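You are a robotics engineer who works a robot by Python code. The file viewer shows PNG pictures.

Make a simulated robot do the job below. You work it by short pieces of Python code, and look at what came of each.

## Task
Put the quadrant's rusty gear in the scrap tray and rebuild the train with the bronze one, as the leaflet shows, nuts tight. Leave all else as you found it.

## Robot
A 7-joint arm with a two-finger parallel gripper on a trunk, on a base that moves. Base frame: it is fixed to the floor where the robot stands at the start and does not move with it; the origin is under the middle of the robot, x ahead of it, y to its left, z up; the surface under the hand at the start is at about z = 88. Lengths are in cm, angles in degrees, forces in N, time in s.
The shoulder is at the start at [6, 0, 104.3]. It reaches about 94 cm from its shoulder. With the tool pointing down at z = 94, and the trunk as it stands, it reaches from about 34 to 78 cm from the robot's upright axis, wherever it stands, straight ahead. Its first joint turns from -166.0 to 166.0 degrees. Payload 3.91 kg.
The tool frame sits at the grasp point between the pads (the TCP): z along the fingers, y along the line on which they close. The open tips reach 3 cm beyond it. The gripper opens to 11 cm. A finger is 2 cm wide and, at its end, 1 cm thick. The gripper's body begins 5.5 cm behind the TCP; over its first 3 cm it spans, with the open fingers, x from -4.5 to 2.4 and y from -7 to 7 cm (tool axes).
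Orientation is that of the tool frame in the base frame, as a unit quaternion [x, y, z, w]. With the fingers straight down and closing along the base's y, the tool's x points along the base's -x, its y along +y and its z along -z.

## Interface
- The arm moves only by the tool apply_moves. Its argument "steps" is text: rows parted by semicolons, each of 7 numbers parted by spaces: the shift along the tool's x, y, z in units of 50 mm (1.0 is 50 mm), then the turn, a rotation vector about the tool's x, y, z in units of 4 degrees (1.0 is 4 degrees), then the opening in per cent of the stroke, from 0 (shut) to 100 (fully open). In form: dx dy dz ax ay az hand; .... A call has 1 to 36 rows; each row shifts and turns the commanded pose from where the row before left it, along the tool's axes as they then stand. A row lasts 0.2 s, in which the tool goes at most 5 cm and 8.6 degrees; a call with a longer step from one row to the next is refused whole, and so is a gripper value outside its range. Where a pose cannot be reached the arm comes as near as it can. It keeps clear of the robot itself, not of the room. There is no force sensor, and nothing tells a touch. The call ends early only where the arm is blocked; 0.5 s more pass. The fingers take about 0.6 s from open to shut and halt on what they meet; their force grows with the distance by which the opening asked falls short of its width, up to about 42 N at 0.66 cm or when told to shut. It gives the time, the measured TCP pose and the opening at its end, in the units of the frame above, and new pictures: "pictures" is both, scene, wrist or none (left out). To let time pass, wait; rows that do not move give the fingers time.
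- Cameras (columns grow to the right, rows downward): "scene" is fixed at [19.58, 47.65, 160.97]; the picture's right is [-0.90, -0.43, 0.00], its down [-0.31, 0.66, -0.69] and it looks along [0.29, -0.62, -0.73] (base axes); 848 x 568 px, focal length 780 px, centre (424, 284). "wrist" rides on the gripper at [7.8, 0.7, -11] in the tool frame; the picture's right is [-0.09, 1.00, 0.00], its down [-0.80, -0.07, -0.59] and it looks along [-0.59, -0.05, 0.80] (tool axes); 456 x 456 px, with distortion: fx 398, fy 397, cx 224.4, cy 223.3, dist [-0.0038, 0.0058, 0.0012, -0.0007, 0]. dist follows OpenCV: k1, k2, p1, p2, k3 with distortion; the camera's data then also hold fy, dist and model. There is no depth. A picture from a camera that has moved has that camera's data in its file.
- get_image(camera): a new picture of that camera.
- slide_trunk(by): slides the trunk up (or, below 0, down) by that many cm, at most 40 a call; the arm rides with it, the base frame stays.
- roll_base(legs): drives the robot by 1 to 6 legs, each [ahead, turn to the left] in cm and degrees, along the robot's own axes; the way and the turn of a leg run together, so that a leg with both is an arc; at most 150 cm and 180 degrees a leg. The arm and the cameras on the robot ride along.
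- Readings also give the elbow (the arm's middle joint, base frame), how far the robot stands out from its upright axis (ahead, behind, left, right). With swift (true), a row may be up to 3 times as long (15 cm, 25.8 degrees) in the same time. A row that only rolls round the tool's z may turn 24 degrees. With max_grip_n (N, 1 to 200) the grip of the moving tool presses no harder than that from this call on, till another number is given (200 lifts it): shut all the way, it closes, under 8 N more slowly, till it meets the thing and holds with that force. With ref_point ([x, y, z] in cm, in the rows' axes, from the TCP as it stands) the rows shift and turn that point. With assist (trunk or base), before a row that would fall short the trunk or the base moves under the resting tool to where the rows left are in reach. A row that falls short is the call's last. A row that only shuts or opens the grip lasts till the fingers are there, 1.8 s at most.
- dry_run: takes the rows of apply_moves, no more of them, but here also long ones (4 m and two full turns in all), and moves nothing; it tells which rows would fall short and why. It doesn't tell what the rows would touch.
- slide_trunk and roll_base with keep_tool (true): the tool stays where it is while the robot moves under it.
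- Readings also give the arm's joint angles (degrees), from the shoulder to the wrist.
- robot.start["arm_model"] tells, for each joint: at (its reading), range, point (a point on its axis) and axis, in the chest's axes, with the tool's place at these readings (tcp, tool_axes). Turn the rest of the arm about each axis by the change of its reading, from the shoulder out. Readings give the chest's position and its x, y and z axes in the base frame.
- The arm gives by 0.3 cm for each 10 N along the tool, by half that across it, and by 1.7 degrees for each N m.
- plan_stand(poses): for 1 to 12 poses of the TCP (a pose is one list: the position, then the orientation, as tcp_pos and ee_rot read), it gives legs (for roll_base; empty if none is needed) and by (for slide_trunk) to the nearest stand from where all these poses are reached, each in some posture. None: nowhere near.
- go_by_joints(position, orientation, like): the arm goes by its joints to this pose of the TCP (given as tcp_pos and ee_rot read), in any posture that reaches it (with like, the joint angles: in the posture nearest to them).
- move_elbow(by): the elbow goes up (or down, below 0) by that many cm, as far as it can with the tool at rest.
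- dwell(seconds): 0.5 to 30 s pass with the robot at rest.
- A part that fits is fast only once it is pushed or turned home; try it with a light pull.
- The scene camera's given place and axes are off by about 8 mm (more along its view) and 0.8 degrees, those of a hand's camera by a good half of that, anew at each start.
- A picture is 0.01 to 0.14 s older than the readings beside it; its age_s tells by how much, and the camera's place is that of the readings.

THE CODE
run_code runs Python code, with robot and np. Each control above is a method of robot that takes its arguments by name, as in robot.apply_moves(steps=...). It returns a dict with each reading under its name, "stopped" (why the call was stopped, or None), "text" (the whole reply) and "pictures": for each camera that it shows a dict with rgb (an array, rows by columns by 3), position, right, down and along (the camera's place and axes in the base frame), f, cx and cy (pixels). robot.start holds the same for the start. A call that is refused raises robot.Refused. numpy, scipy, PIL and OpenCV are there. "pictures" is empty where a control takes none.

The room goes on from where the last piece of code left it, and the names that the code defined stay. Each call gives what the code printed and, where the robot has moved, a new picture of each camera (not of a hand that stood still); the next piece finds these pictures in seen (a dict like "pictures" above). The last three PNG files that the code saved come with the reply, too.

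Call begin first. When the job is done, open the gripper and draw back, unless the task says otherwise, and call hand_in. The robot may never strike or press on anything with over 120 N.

Request:
begin()

```text
The code runs in /workdir/runs/start0.
time: 0.0
tcp_pos: [38.05, -27.4, 115.91]
ee_rot: [0.0, 1.0, -0.001, 0.001]
gripper_width: 10.99
joint angles: [-71.9, -29.2, -87.6, 99.5, -29.4, 82.8, -11.4]
elbow: [3.69, -18.79, 137.51]
trunk travel left (down, up): [-48.8, 12.2]
robot x, y, heading: [0.2, 0.13, -0.0]
stands out: [42.5, 25.0, 25.8, 34.4]
chest position: [0.03, -0.03, 104.24]
chest axes: [[1.0, 0.0, 0.0], [0.0, 1.0, 0.0001], [0.0, -0.0001, 1.0]]
at 0 s; pictures: scene, wrist
```

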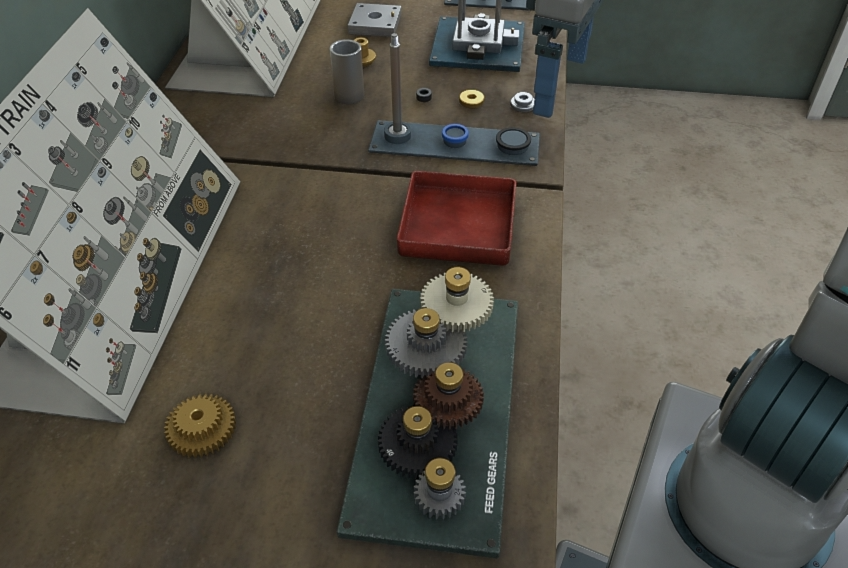

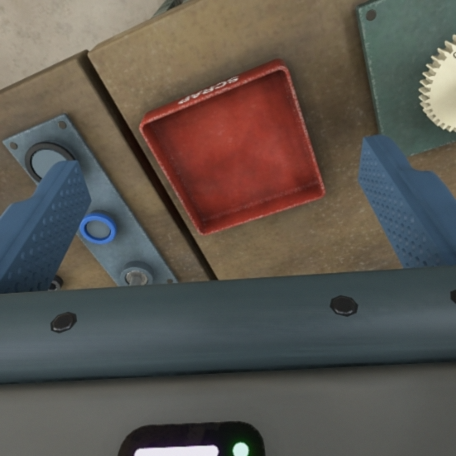

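```python
from PIL import Image
import cv2, json
print({k:v for k,v in robot.start.items() if k not in ('pictures','text')})
for k,p in robot.start['pictures'].items():
    print(k,{a:b for a,b in p.items() if a!='rgb'})
def crop(img,x0,y0,x1,y1,s,name):
    im=Image.fromarray(img[y0:y1,x0:x1]).resize((int((x1-x0)*s),int((y1-y0)*s)),Image.LANCZOS); im.save(name)
S0=robot.start['pictures']['scene']['rgb']
crop(S0,0,0,260,430,3,'a.png')
crop(S0,320,250,540,568,4,'b.png')
```

```text
{'stopped': None, 'time': 0.0, 'tcp_pos': [38.05, -27.4, 115.91], 'ee_rot': [0.0, 1.0, -0.001, 0.001], 'gripper_width': 10.99, 'joint angles': [-71.9, -29.2, -87.6, 99.5, -29.4, 82.8, -11.4], 'elbow': [3.69, -18.79, 137.51], 'trunk travel left (down, up)': [-48.8, 12.2], 'robot x, y, heading': [0.2, 0.13, -0.0], 'stands out': [42.5, 25.0, 25.8, 34.4], 'chest position': [0.03, -0.03, 104.24], 'chest axes': [[1.0, 0.0, 0.0], [0.0, 1.0, 0.0001], [0.0, -0.0001, 1.0]], 'arm_model': {'at': [-71.86, -29.19, -87.55, 99.45, -29.44, 82.84, -11.38], 'range': [[-164.0, 164.0], [-84.0, 118.0], [-147.0, 147.0], [2.0, 147.0], [-164.0, 164.0], [-115.0, 115.0], [-172.0, 172.0]], 'point': [[6.0, 0.0, -15.99], [6.0, 0.01, 0.01], [4.27, -5.28, 9.96], [3.86, -18.65, 33.26], [14.79, -22.74, 35.15], [37.95, -27.4, 32.23], [37.96, -27.4, 25.23]], 'axis': [[0.0, -0.0001, -1.0], [-0.9503, 0.3113, 0.0], [-0.1518, -0.4634, 0.873], [0.2309, 0.8422, 0.4872], [0.9729, -0.1957, -0.1228], [0.1971, 0.9804, -0.0007], [0.0018, -0.001, -1.0]], 'slides': [False, False, False, False, False, False, False], 'tcp': [37.98, -27.42, 11.73], 'tool_axes': [[-1.0, -0.0001, -0.0018], [-0.0001, 1.0, -0.001], [0.0018, -0.001, -1.0]]}}
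scene {'position': array([ 19.58,  47.65, 160.97]), 'right': array([-0.9038, -0.4279,  0.    ]), 'down': array([-0.3109,  0.6568, -0.687 ]), 'along': array([ 0.2939, -0.6209, -0.7267]), 'f': 780.3, 'cx': 424.0, 'cy': 284.0, 'age_s': 0.039}
wrist {'position': array([ 30.11, -26.79, 126.97]), 'right': array([ 0.0863,  0.9962, -0.0019]), 'down': array([ 0.8003, -0.0682,  0.5957]), 'along': array([ 0.5933, -0.0529, -0.8032]), 'f': 398.0, 'cx': 224.4, 'cy': 223.3, 'fy': 397.0, 'dist': array([-0.0038,  0.0058,  0.0012, -0.0007,  0.    ]), 'model': 'radial', 'age_s': 0.02}
at 0 s; pictures: a.png, b.png
```

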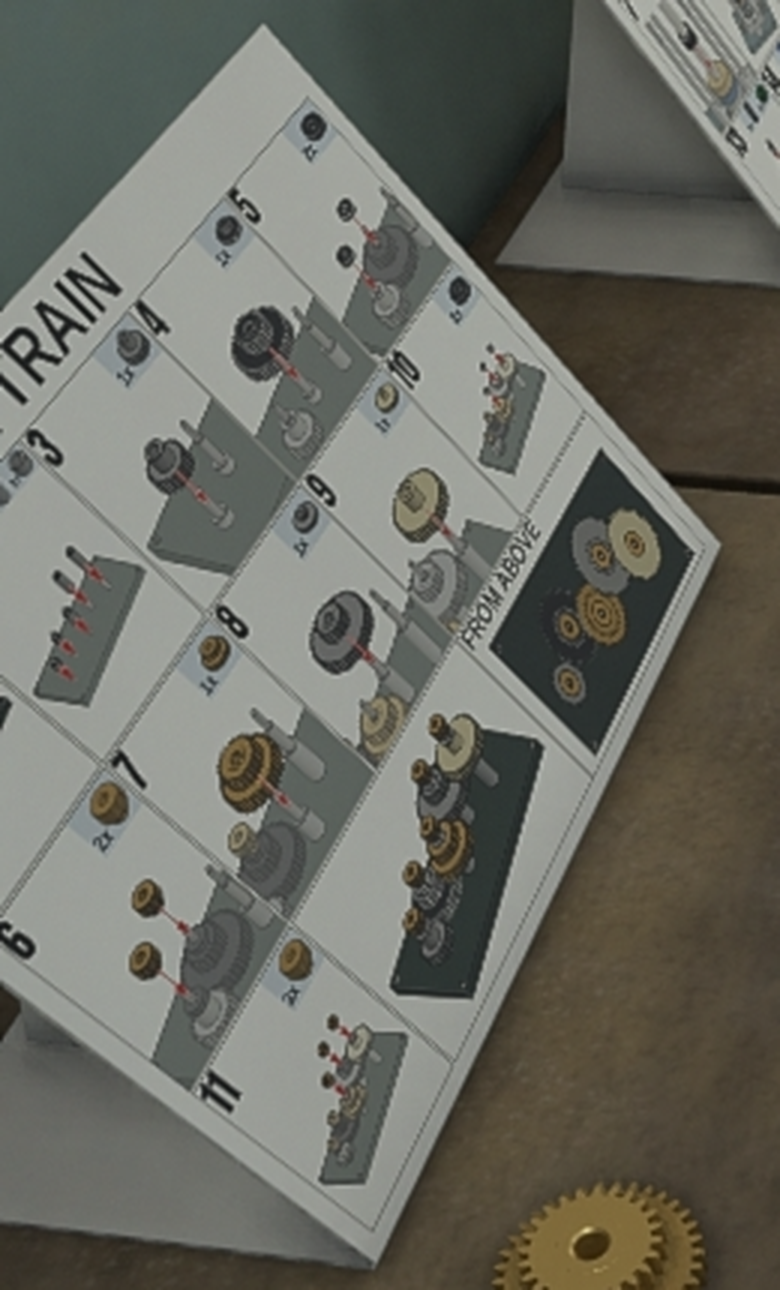

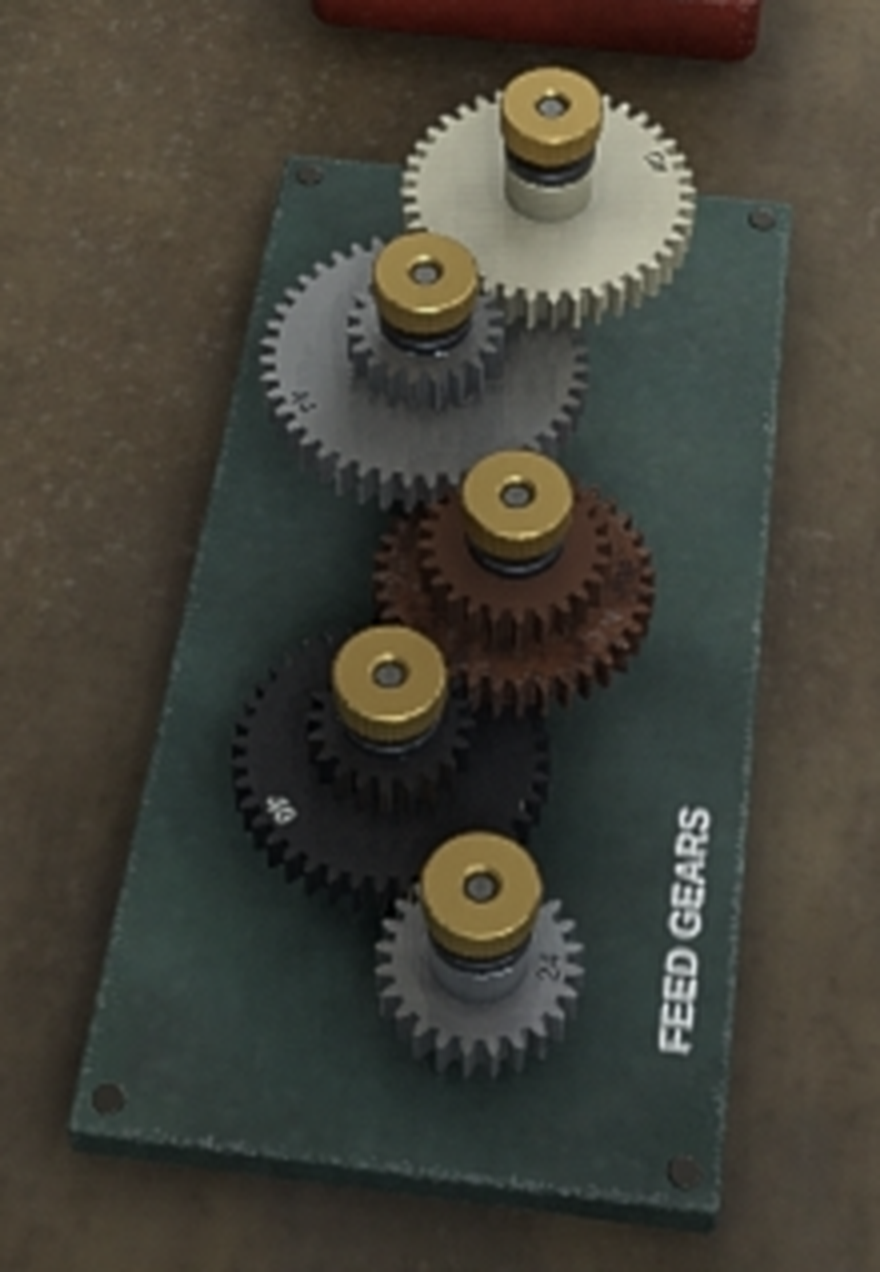

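```python
from scipy.spatial.transform import Rotation as Rot
np.set_printoptions(precision=2,suppress=True,linewidth=150)
def ray(p,u,v):
    fy=p.get('fy',p['f'])
    if 'dist' in p:
        K=np.array([[p['f'],0,p['cx']],[0,fy,p['cy']],[0,0,1]])
        x,y=cv2.undistortPoints(np.array([[[u,v]]],float),K,np.array(p['dist'])).ravel()
    else: x,y=(u-p['cx'])/p['f'],(v-p['cy'])/fy
    d=p['along']+x*p['right']+y*p['down']
    return p['position'],d/np.linalg.norm(d)
def hit(p,u,v,z):
    o,d=ray(p,u,v); return o+d*(z-o[2])/d[2]
def proj(p,X):
    X=np.atleast_2d(X)-p['position']
    c=np.stack([X@p['right'],X@p['down'],X@p['along']],1)
    x,y=c[:,0]/c[:,2],c[:,1]/c[:,2]
    if 'dist' in p:
        k1,k2,p1,p2,k3=p['dist']; r2=x*x+y*y; g=1+k1*r2+k2*r2*r2
        x,y=x*g+2*p1*x*y+p2*(r2+2*x*x), y*g+p1*(r2+2*y*y)+2*p2*x*y
    return np.stack([p['f']*x+p['cx'],p.get('fy',p['f'])*y+p['cy']],1)
SC=robot.start['pictures']['scene']
for n,(u,v,z) in dict(n1=(440,471,94),n2=(417,418,94),n3=(449,373,95),n4=(426,318,96),n5=(458,276,97),bronze=(197,414,90.5),pl1=(338,534,89),pl2=(499,553,89),pl3=(518,301,89),pl4=(392,289,89),tr1=(399,240,91),tr2=(510,250,91),tr3=(516,180,91),tr4=(412,172,91),lf1=(125,421,88),lf2=(240,181,88),edge1=(556,560,88),edge2=(563,188,88),seam=(220,160,88)).items():
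    print(n,hit(SC,u,v,z))
print(robot.start['text'])
```

```text
n1 [34.67 12.17 94.  ]
n2 [39.29  7.67 94.  ]
n3 [38.38  1.79 95.  ]
n4 [43.45 -3.3  96.  ]
n5 [42.49 -9.8  97.  ]
bronze [61.89 15.23 90.5 ]
pl1 [41.92 20.03 89.  ]
pl2 [27.04 15.11 89.  ]
pl3 [ 36.88 -16.21  89.  ]
pl4 [ 51.96 -11.33  89.  ]
tr1 [ 54.2  -17.87  91.  ]
tr2 [ 40.45 -22.31  91.  ]
tr3 [ 44.78 -35.95  91.  ]
tr4 [ 58.84 -31.29  91.  ]
lf1 [70.01 18.23 88.  ]
lf2 [ 82.46 -21.96  88.  ]
edge1 [21.92 12.96 88.  ]
edge2 [ 39.03 -40.75  88.  ]
seam [ 88.07 -24.83  88.  ]
time: 0.0
tcp_pos: [38.05, -27.4, 115.91]
ee_rot: [0.0, 1.0, -0.001, 0.001]
gripper_width: 10.99
joint angles: [-71.9, -29.2, -87.6, 99.5, -29.4, 82.8, -11.4]
elbow: [3.69, -18.79, 137.51]
trunk travel left (down, up): [-48.8, 12.2]
robot x, y, heading: [0.2, 0.13, -0.0]
stands out: [42.5, 25.0, 25.8, 34.4]
chest position: [0.03, -0.03, 104.24]
chest axes: [[1.0, 0.0, 0.0], [0.0, 1.0, 0.0001], [0.0, -0.0001, 1.0]]
at 0 s; pictures: none, as the robot has not moved
```

```python
ST={'r':robot.start,'hand':100}
def meas():
    r=ST['r']; return np.array(r['tcp_pos'],float),Rot.from_quat(r['ee_rot'])
RD=Rot.from_quat([0,1,0,0])
def Rz(a): return Rot.from_euler('z',a,degrees=True)
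def down(yaw,pitch=0):
    # yaw about base z; pitch>0 tips fingers away (toward yaw direction)
    return Rz(yaw)*Rot.from_euler('y',-pitch,degrees=True)*RD
def rows_to(p0,R0,p1,R1,hand,vs=3.0,va=7.0,n=None):
    p1=np.array(p1,float)
    rv=(R0.inv()*R1).as_rotvec(); ang=np.degrees(np.linalg.norm(rv))
    if n is None: n=max(1,int(np.ceil(max(np.linalg.norm(p1-p0)/vs,ang/va))))
    rows=[];R=R0
    for i in range(n):
        d=R.inv().apply((p1-p0)/n)/5
        rows.append(list(d)+list(np.degrees(rv)/n/4)+[hand])
        R=R*Rot.from_rotvec(rv/n)
    return rows
def fmt(rows): return '; '.join(' '.join('%.5f'%x for x in r) for r in rows)
def send(rows,pictures='none',**kw):
    for i in range(0,len(rows),36):
        last=i+36>=len(rows)
        a=dict(steps=fmt(rows[i:i+36]),**kw)
        if last and pictures!='none': a['pictures']=pictures
        r=robot.apply_moves(**a); ST['r']=r; ST['hand']=rows[min(i+35,len(rows)-1)][6]
        if r['stopped']: print('STOPPED',r['stopped'],r['text']); break
    return r
def show():
    r=ST['r']; print('t',r['time'],'tcp',r['tcp_pos'],'rot',r['ee_rot'],'w',r['gripper_width'],'j',r['joint angles'])
p0,R0=meas()
rows=rows_to(p0,R0,[62,-6,117],down(18,30),100)
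print(robot.dry_run(steps=fmt(rows))['text'])
```

```text
every row is in reach
at 0 s; pictures: scene, wrist
```

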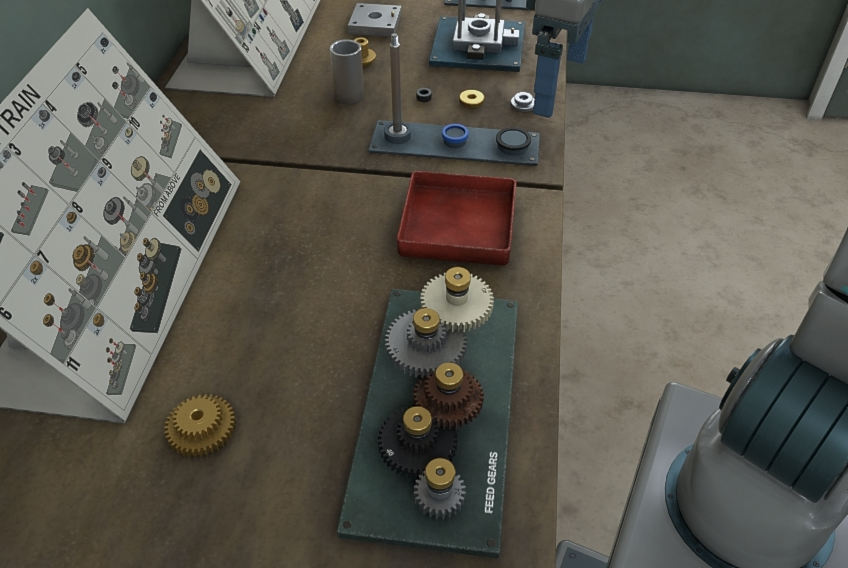

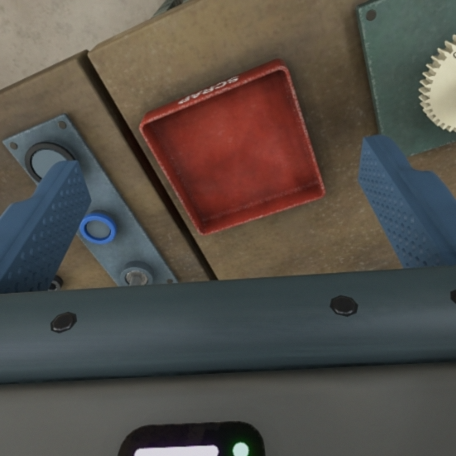

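```python
r=send(rows,'both'); show()
W=r['pictures']['wrist']
Image.fromarray(W['rgb'][::-1,::-1]).resize((1368,1368),Image.LANCZOS).save('a.png')
```

```text
t 2.7 tcp [61.96, -5.9, 117.06] rot [-0.153, 0.954, 0.041, 0.254] w 10.99 j [-114.1, -34.0, -98.0, 91.9, -34.1, 54.1, 0.5]
at 3 s; pictures: scene, wrist, a.png
```

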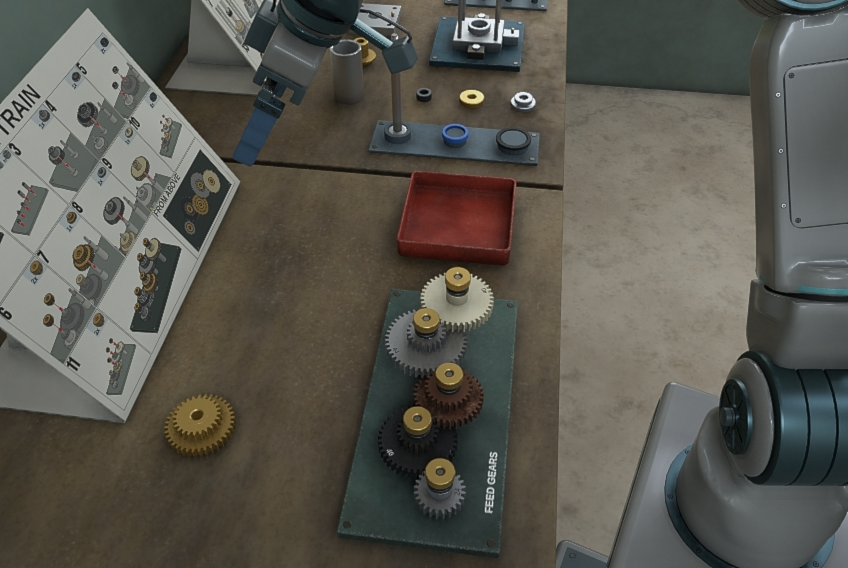

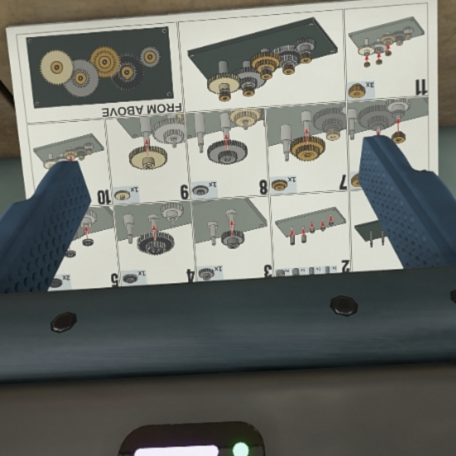

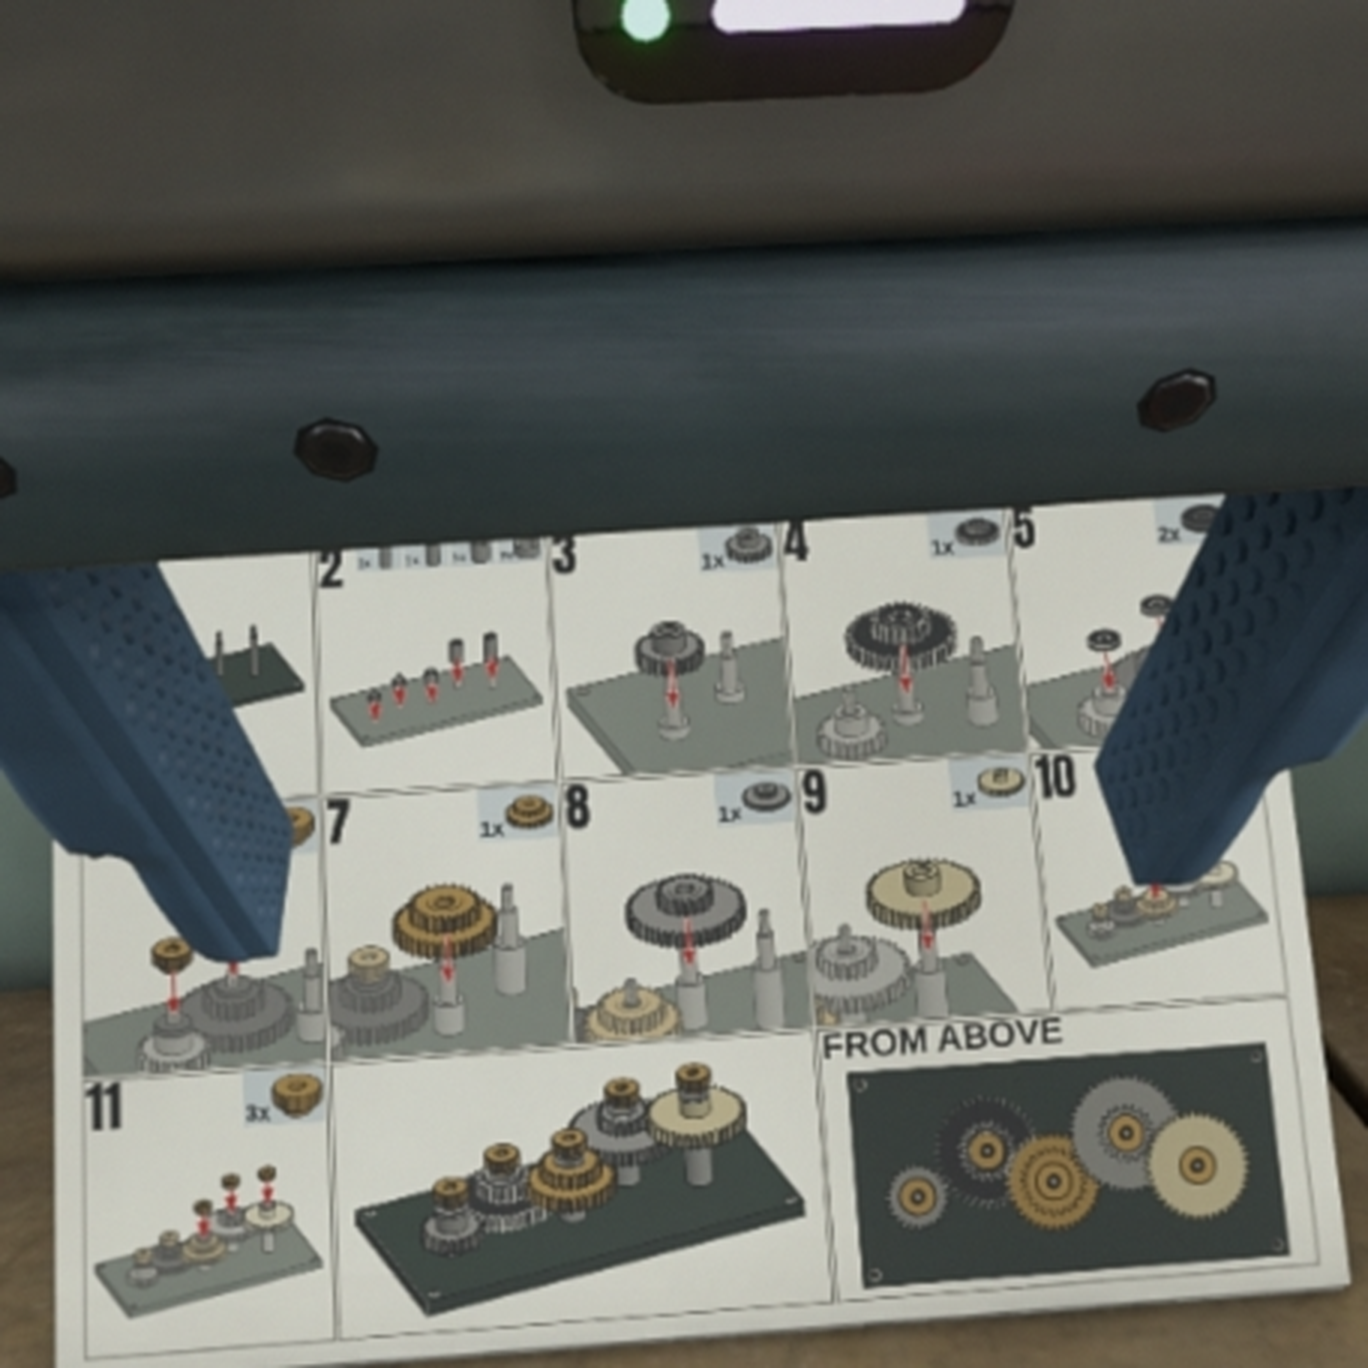

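```python
CMD={'p':np.array([62,-6,117.]),'R':down(18,30)}
def go(p=None,R=None,hand=None,vs=3.0,va=7.0,n=None,pictures='none',**kw):
    p=CMD['p'] if p is None else np.array(p,float); R=CMD['R'] if R is None else R
    hand=ST['hand'] if hand is None else hand
    p0,R0=meas()
    r=send(rows_to(p0,R0,p,R,hand,vs,va,n),pictures,**kw)
    CMD['p'],CMD['R']=p,R
    pm,Rm=meas()
    ST['err']=(pm-p,np.degrees((Rm*R.inv()).as_rotvec()))
    return r
def err(): print('t',ST['r']['time'],'tcp',ST['r']['tcp_pos'],'err',ST['err'][0],ST['err'][1],'w',ST['r']['gripper_width'],'j',ST['r']['joint angles'])
def up(W,name,s=3,box=(0,0,456,300)):
    x0,y0,x1,y1=box
    Image.fromarray(W['rgb'][y0:y1,x0:x1][::-1,::-1]).resize((int((x1-x0)*s),int((y1-y0)*s)),Image.LANCZOS).save(name)
r=go([64,-5,119],down(18,45),pictures='wrist'); err(); up(r['pictures']['wrist'],'a.png')
r=go([68,5,112],down(18,35),pictures='wrist'); err(); up(r['pictures']['wrist'],'b.png')
r=go([74,-12,112],down(18,35),pictures='wrist'); err(); up(r['pictures']['wrist'],'c.png')
```

```text
t 3.8 tcp [63.92, -5.23, 119.08] err [-0.08 -0.23  0.08] [ 0.19 -0.25  0.01] w 10.99 j [-108.1, -33.9, -93.9, 97.8, -35.8, 36.1, 2.1]
t 5.3 tcp [67.94, 5.01, 112.1] err [-0.06  0.01  0.1 ] [-0.17  0.12 -0.32] w 10.99 j [-137.0, -35.4, -113.1, 91.3, -42.8, 41.8, 15.9]
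t 7.1 tcp [74.26, -11.97, 111.81] err [ 0.26  0.03 -0.19] [-0.01  0.11  0.34] w 10.99 j [-130.4, -50.7, -110.2, 70.4, -42.4, 53.0, -7.3]
at 7 s; pictures: scene, wrist, a.png, b.png, c.png
```

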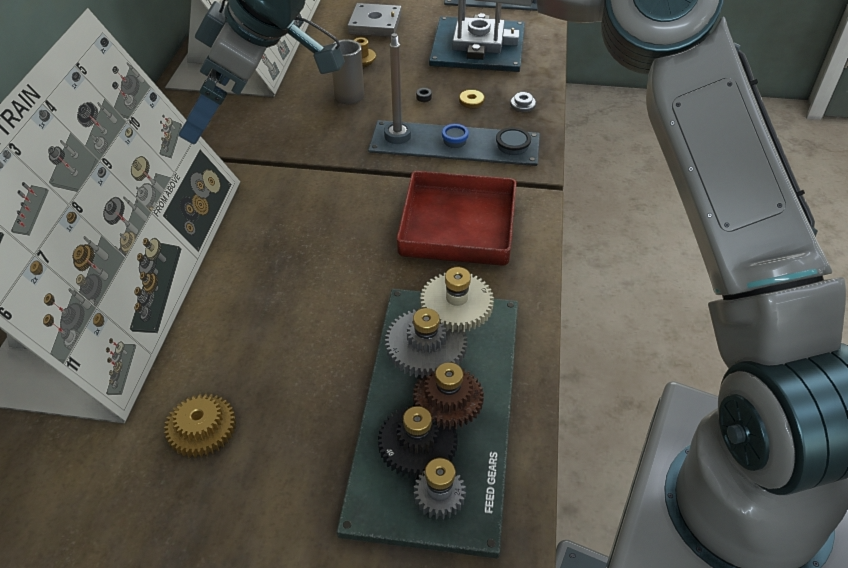

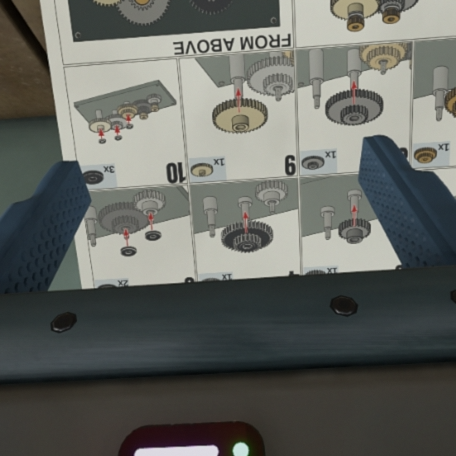

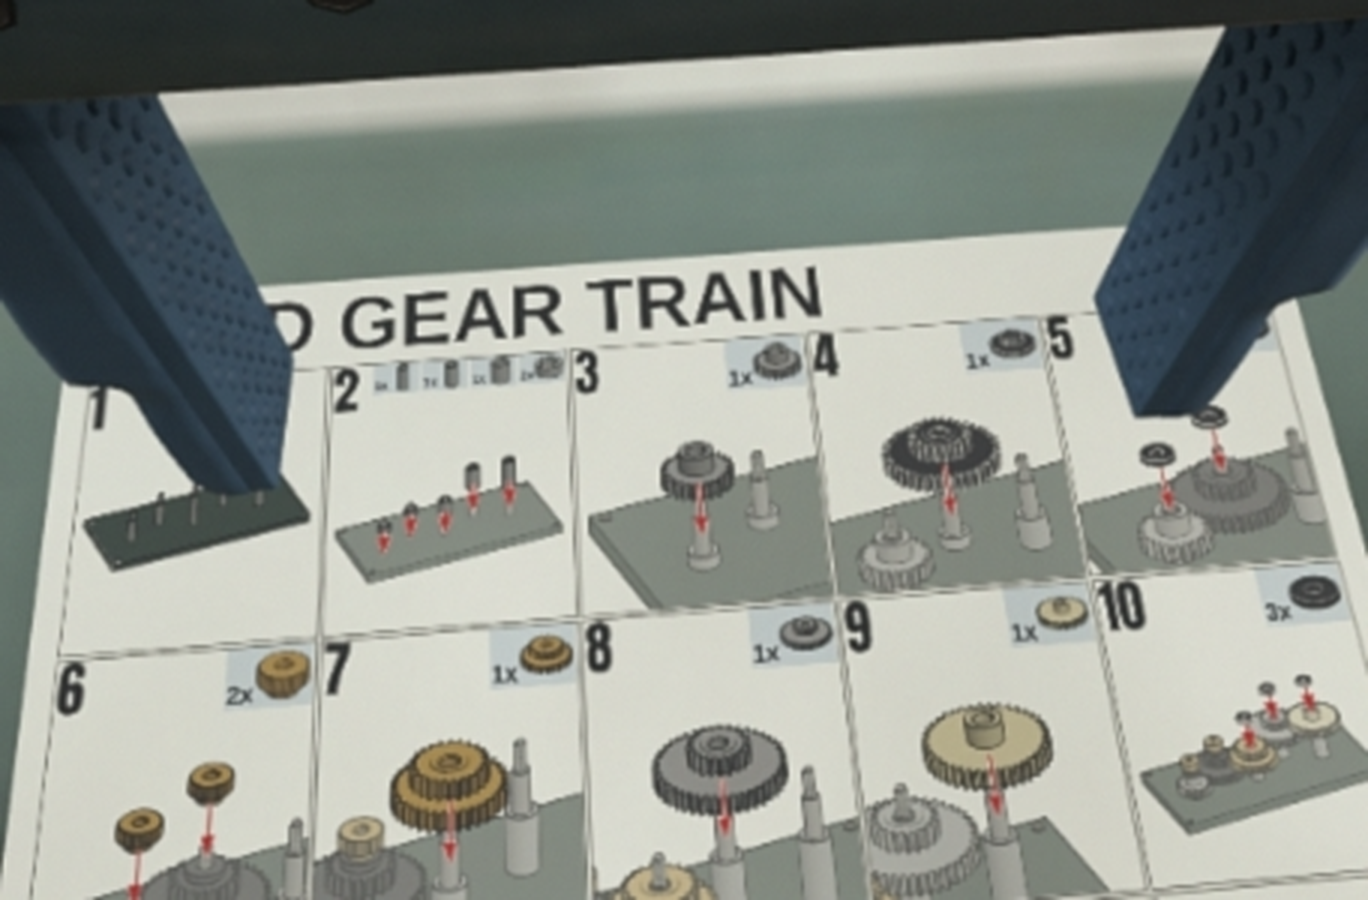

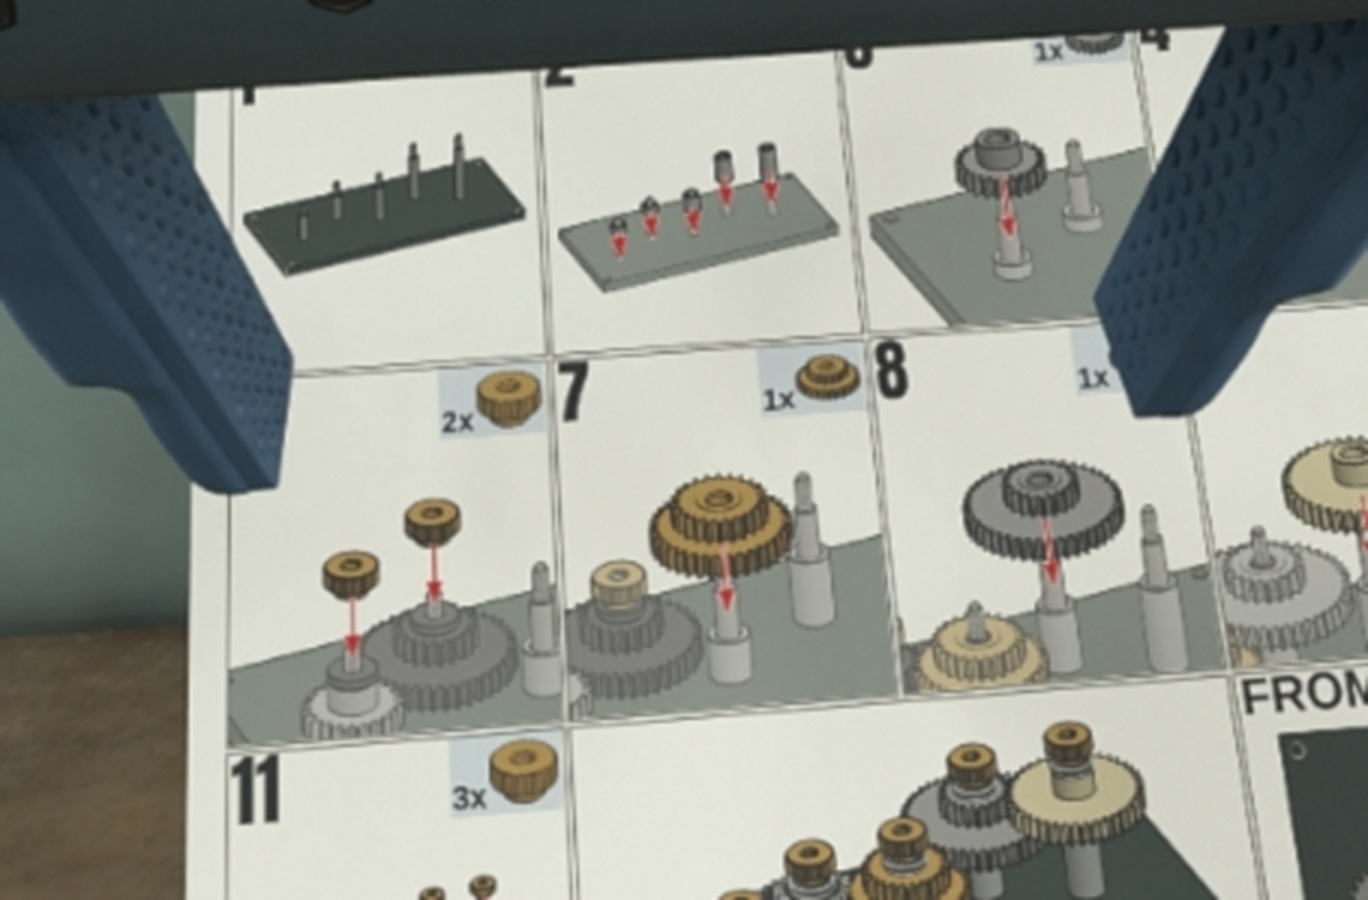

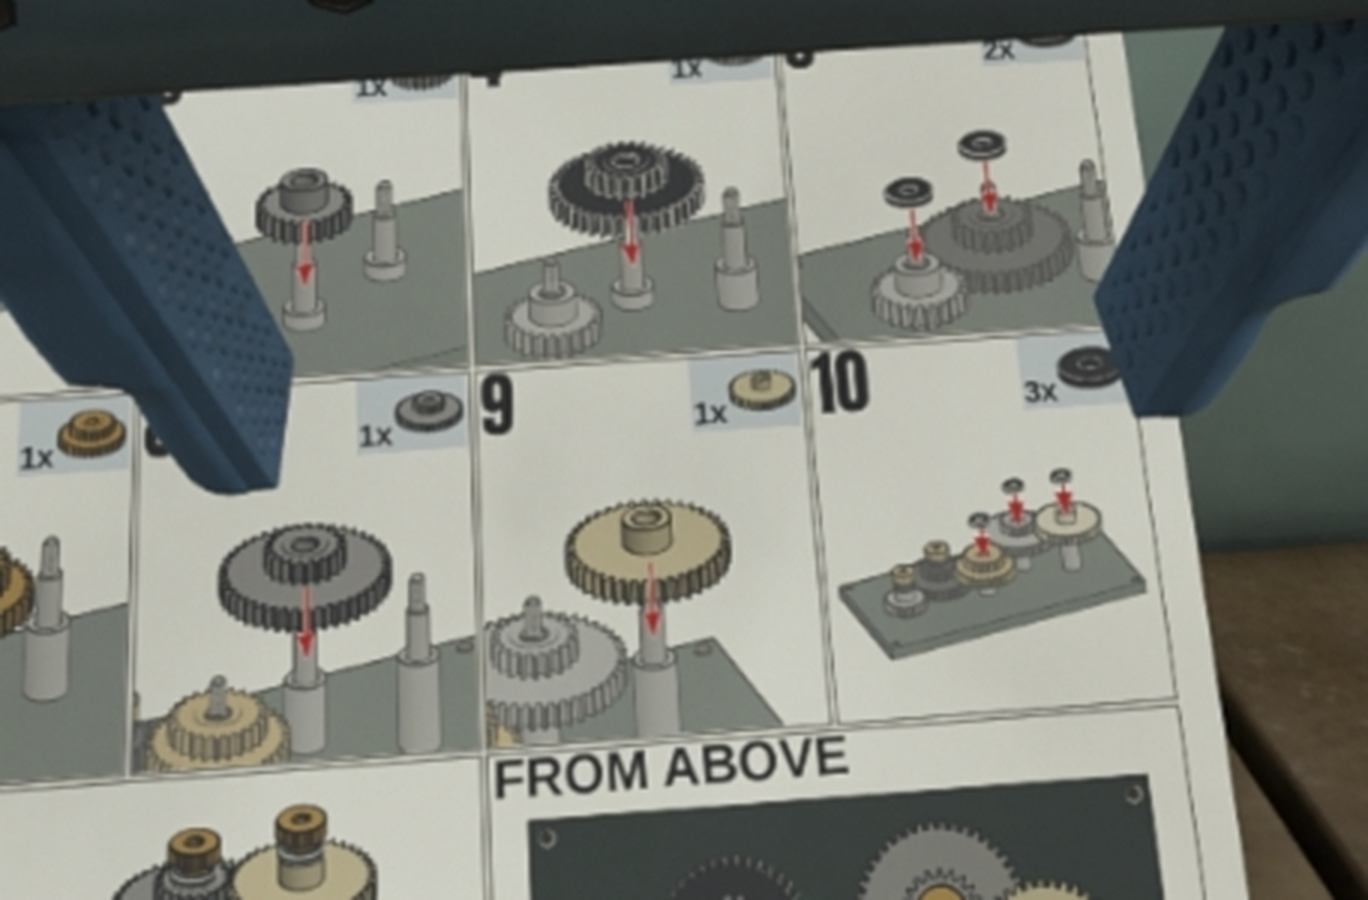

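```python
VIEWS=[]
def snap(tag=''):
    g=robot.get_image(camera='wrist'); W=g['pictures']['wrist']
    p,R=meas(); W=dict(W); W['tcp']=p; W['R']=R; W['tag']=tag; W['j']=ST['r']['joint angles']; VIEWS.append(W); return W
r=go([60,-8,116],down(18,15)); err()
r=go([42,-3,108],down(18,0)); err()
for i in range(3):
    send([[0,0,0,0,0,0,100]]); show()
W=snap(); print({a:b for a,b in W.items() if a!='rgb'})
up(W,'a.png')
```

```text
t 8.7 tcp [60.13, -8.07, 115.97] err [ 0.13 -0.07 -0.03] [ 0.03 -0.22 -0.37] w 10.99 j [-120.8, -34.3, -104.8, 85.1, -32.7, 70.6, -1.9]
t 10.6 tcp [41.64, -2.79, 107.96] err [-0.36  0.21 -0.04] [0.   0.   0.06] w 10.99 j [-90.5, -20.2, -81.4, 119.9, -22.2, 64.9, 1.4]
t 10.8 tcp [41.65, -2.79, 107.99] rot [-0.156, 0.988, 0.0, -0.001] w 10.99 j [-90.6, -20.3, -81.5, 119.8, -22.2, 65.1, 1.3]
t 11.1 tcp [41.66, -2.81, 107.99] rot [-0.156, 0.988, 0.001, -0.001] w 10.99 j [-90.7, -20.3, -81.6, 119.8, -22.2, 65.1, 1.3]
t 11.4 tcp [41.66, -2.81, 108.0] rot [-0.156, 0.988, 0.001, -0.001] w 10.99 j [-90.7, -20.3, -81.6, 119.8, -22.2, 65.1, 1.3]
{'position': array([ 33.96,  -4.72, 119.02]), 'right': array([-0.23,  0.97,  0.  ]), 'down': array([0.78, 0.18, 0.59]), 'along': array([ 0.58,  0.14, -0.8 ]), 'f': 398.0, 'cx': 224.4, 'cy': 223.3, 'fy': 397.0, 'dist': array([-0.  ,  0.01,  0.  , -0.  ,  0.  ]), 'model': 'radial', 'age_s': 0.038, 'tcp': array([ 41.66,  -2.81, 108.  ]), 'R': Rotation.from_matrix(array([[-0.95, -0.31, -0.  ],
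                            [-0.31,  0.95,  0.  ],
                            [ 0.  ,  0.  , -1.  ]])), 'tag': '', 'j': [-90.7, -20.3, -81.6, 119.8, -22.2, 65.1, 1.3]}
at 11 s; pictures: scene, wrist, a.png
```

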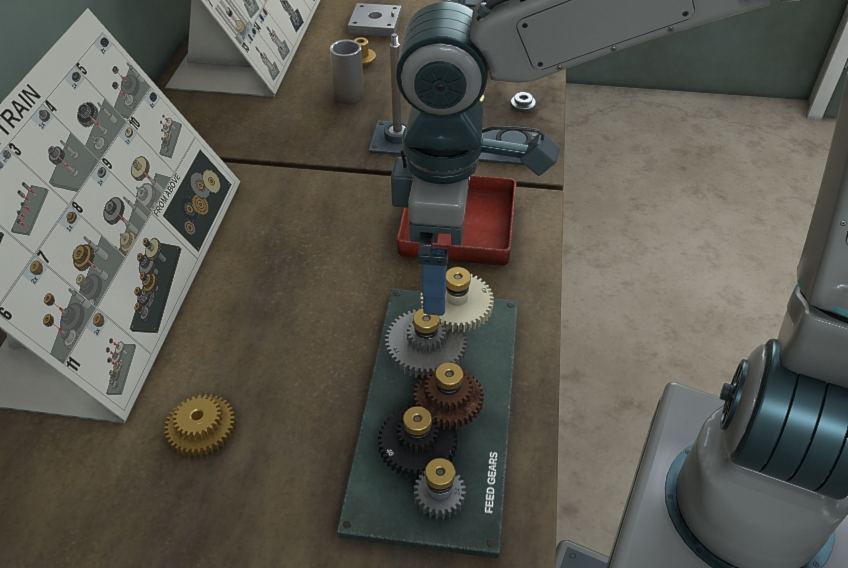

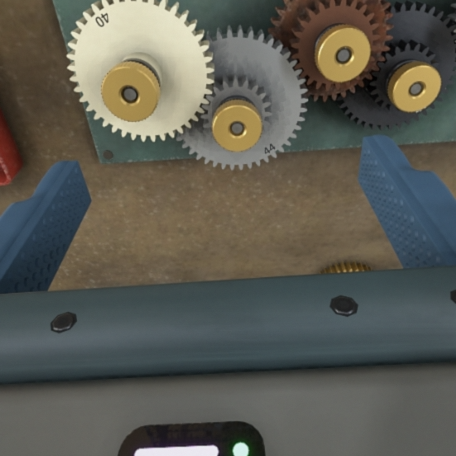

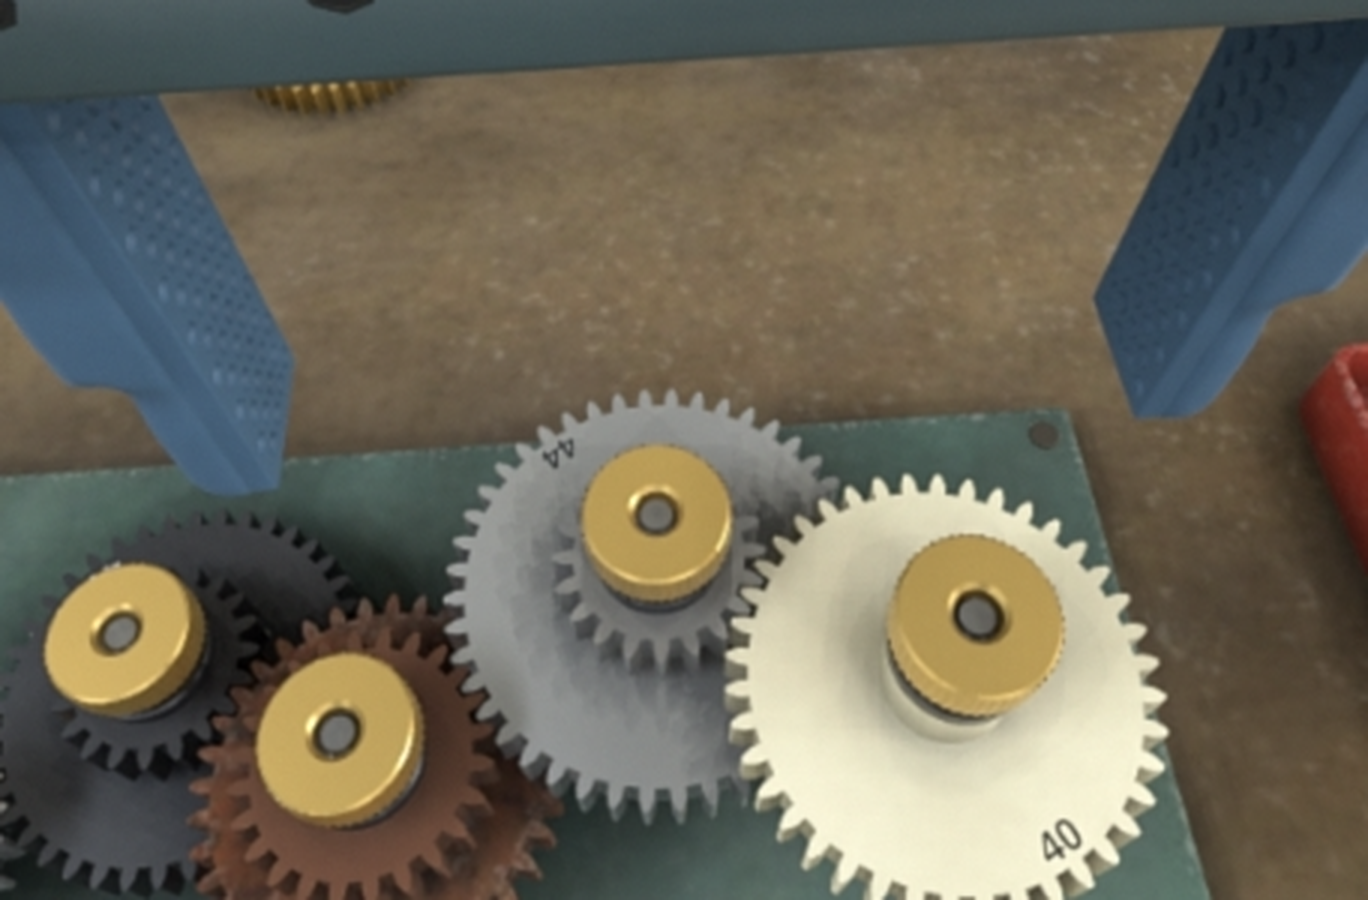

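```python
for i in range(3):
    go(); err()
def fine(p=None,R=None,hand=None,tol=0.03,tola=0.25,it=3,**kw):
    r=go(p,R,hand,**kw)
    for i in range(it):
        if r['stopped'] or (np.linalg.norm(ST['err'][0])<tol and np.linalg.norm(ST['err'][1])<tola): break
        r=go(n=2)
    return r
snap('a')
for yaw in (63,108,153):
    go([41,-3,106],down(yaw)); err(); robot.dwell(seconds=0.5); ST['r']=robot.dwell(seconds=0.5); snap(str(yaw))
def sheet(Ws,name,cols=3,s=1.0):
    ims=[cv2.resize(w['rgb'][:300],None,fx=s,fy=s,interpolation=cv2.INTER_CUBIC) for w in Ws]
    while len(ims)%cols: ims.append(np.zeros_like(ims[0]))
    Image.fromarray(np.vstack([np.hstack(ims[i:i+cols]) for i in range(0,len(ims),cols)])).save(name)
sheet(VIEWS[1:],'a.png',2,1.5)
```

```text
t 12.0 tcp [42.14, -3.06, 108.02] err [ 0.14 -0.06  0.02] [ 0.1   0.13 -0.05] w 10.99 j [-92.0, -20.3, -83.1, 119.2, -22.2, 65.1, 1.1]
t 12.6 tcp [41.92, -2.99, 108.03] err [-0.08  0.01  0.03] [ 0.1   0.13 -0.05] w 10.99 j [-91.5, -20.3, -82.6, 119.4, -22.2, 65.1, 1.1]
t 13.1 tcp [42.06, -2.99, 108.0] err [0.06 0.01 0.  ] [-0.34 -0.05 -0.05] w 10.99 j [-91.8, -19.9, -82.8, 119.4, -22.4, 64.9, 1.2]
t 14.9 tcp [40.85, -3.04, 106.09] err [-0.15 -0.04  0.09] [ 0.08 -0.35  0.6 ] w 10.99 j [-94.9, -33.0, -78.4, 123.2, -35.2, 68.1, -30.5]
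t 17.7 tcp [41.23, -3.0, 105.92] err [ 0.23  0.   -0.08] [ 0.16  0.03 -0.02] w 10.99 j [-100.6, -45.7, -74.7, 122.6, -45.0, 77.4, -63.7]
t 20.4 tcp [41.14, -3.05, 106.05] err [ 0.14 -0.05  0.05] [0.03 0.11 0.18] w 10.99 j [-105.1, -57.1, -70.0, 122.8, -52.1, 86.9, -100.4]
at 21 s; pictures: scene, wrist, a.png
```

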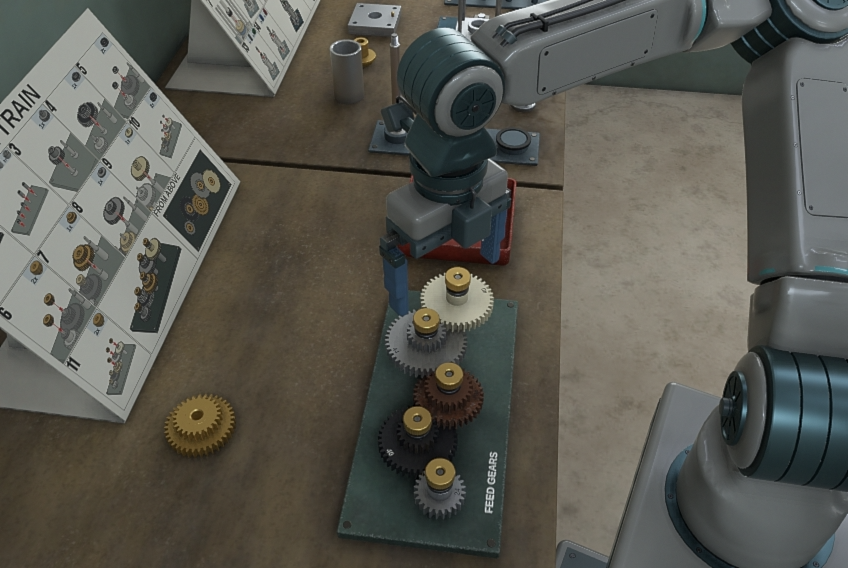

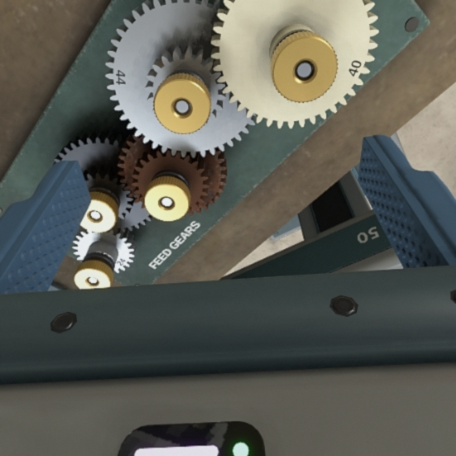

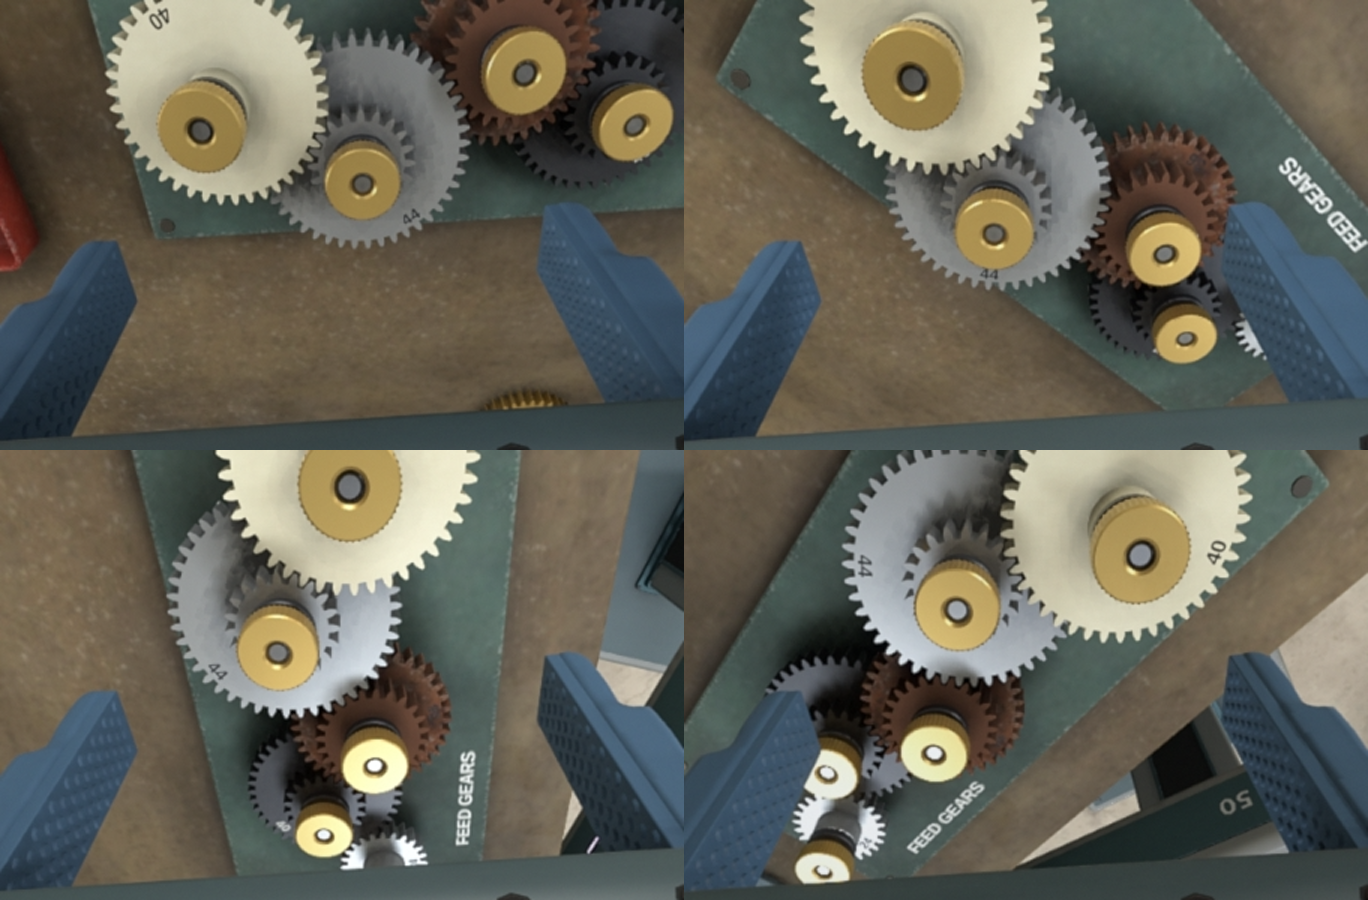

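```python
def settle(): ST['r']=robot.dwell(seconds=0.5)
for p,yaw,pit in (([41,-5,108],108,0),([41,-4,111],63,0),([39,-5,104],18,0),([38,1,104],18,0),([41,-3,106],-27,0),([41,-4,106],-72,0),([41,-3,106],-117,0),([41,-3,106],-150,0),([41,-2,112],-72,0)):
    go(p,down(yaw,pit)); err(); settle(); snap(str(yaw))
print(ST['r']['elbow'])
sheet(VIEWS[5:],'a.png',3,1.0)
```

```text
t 23.1 tcp [40.83, -4.93, 107.88] err [-0.17  0.07 -0.12] [ 0.25 -0.04 -0.43] w 10.99 j [-96.9, -46.3, -72.1, 120.7, -44.1, 80.5, -66.7]
t 25.4 tcp [41.12, -4.04, 111.16] err [ 0.12 -0.04  0.16] [-0.1  -0.06 -0.17] w 10.99 j [-90.9, -32.4, -72.7, 117.0, -32.1, 76.0, -33.2]
t 27.7 tcp [38.97, -4.96, 103.86] err [-0.03  0.04 -0.14] [-0.06 -0.36  0.19] w 10.99 j [-83.8, -20.0, -80.6, 127.9, -23.6, 57.5, -1.3]
t 29.2 tcp [38.05, 1.08, 103.97] err [ 0.05  0.08 -0.03] [-0.08 -0.24 -0.05] w 10.99 j [-86.2, -16.9, -74.4, 130.1, -19.9, 55.9, 6.0]
t 31.4 tcp [40.94, -3.33, 105.98] err [-0.06 -0.33 -0.02] [ 0.3   0.28 -0.18] w 10.99 j [-85.2, -5.5, -87.2, 122.8, -6.2, 58.0, 28.5]
t 33.7 tcp [41.08, -3.97, 106.02] err [0.08 0.03 0.02] [-0.21  0.29 -0.18] w 10.99 j [-75.6, -0.1, -81.8, 122.7, -0.3, 57.4, 66.3]
t 36.1 tcp [41.03, -2.88, 106.16] err [0.03 0.12 0.16] [ 0.06 -0.1  -0.17] w 10.99 j [-71.7, -1.3, -75.7, 123.0, -1.5, 57.4, 114.0]
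t 38.2 tcp [40.9, -2.97, 105.92] err [-0.1   0.03 -0.08] [ 0.05  0.25 -0.09] w 10.99 j [-67.9, -0.6, -72.5, 123.1, -0.7, 57.2, 145.9]
t 41.5 tcp [40.95, -1.96, 112.04] err [-0.05  0.04  0.04] [-0.19  0.13 -0.02] w 10.99 j [-82.5, -18.4, -71.9, 116.3, -18.8, 70.8, 90.1]
[8.22, -11.35, 140.69]
at 42 s; pictures: scene, wrist, a.png
```

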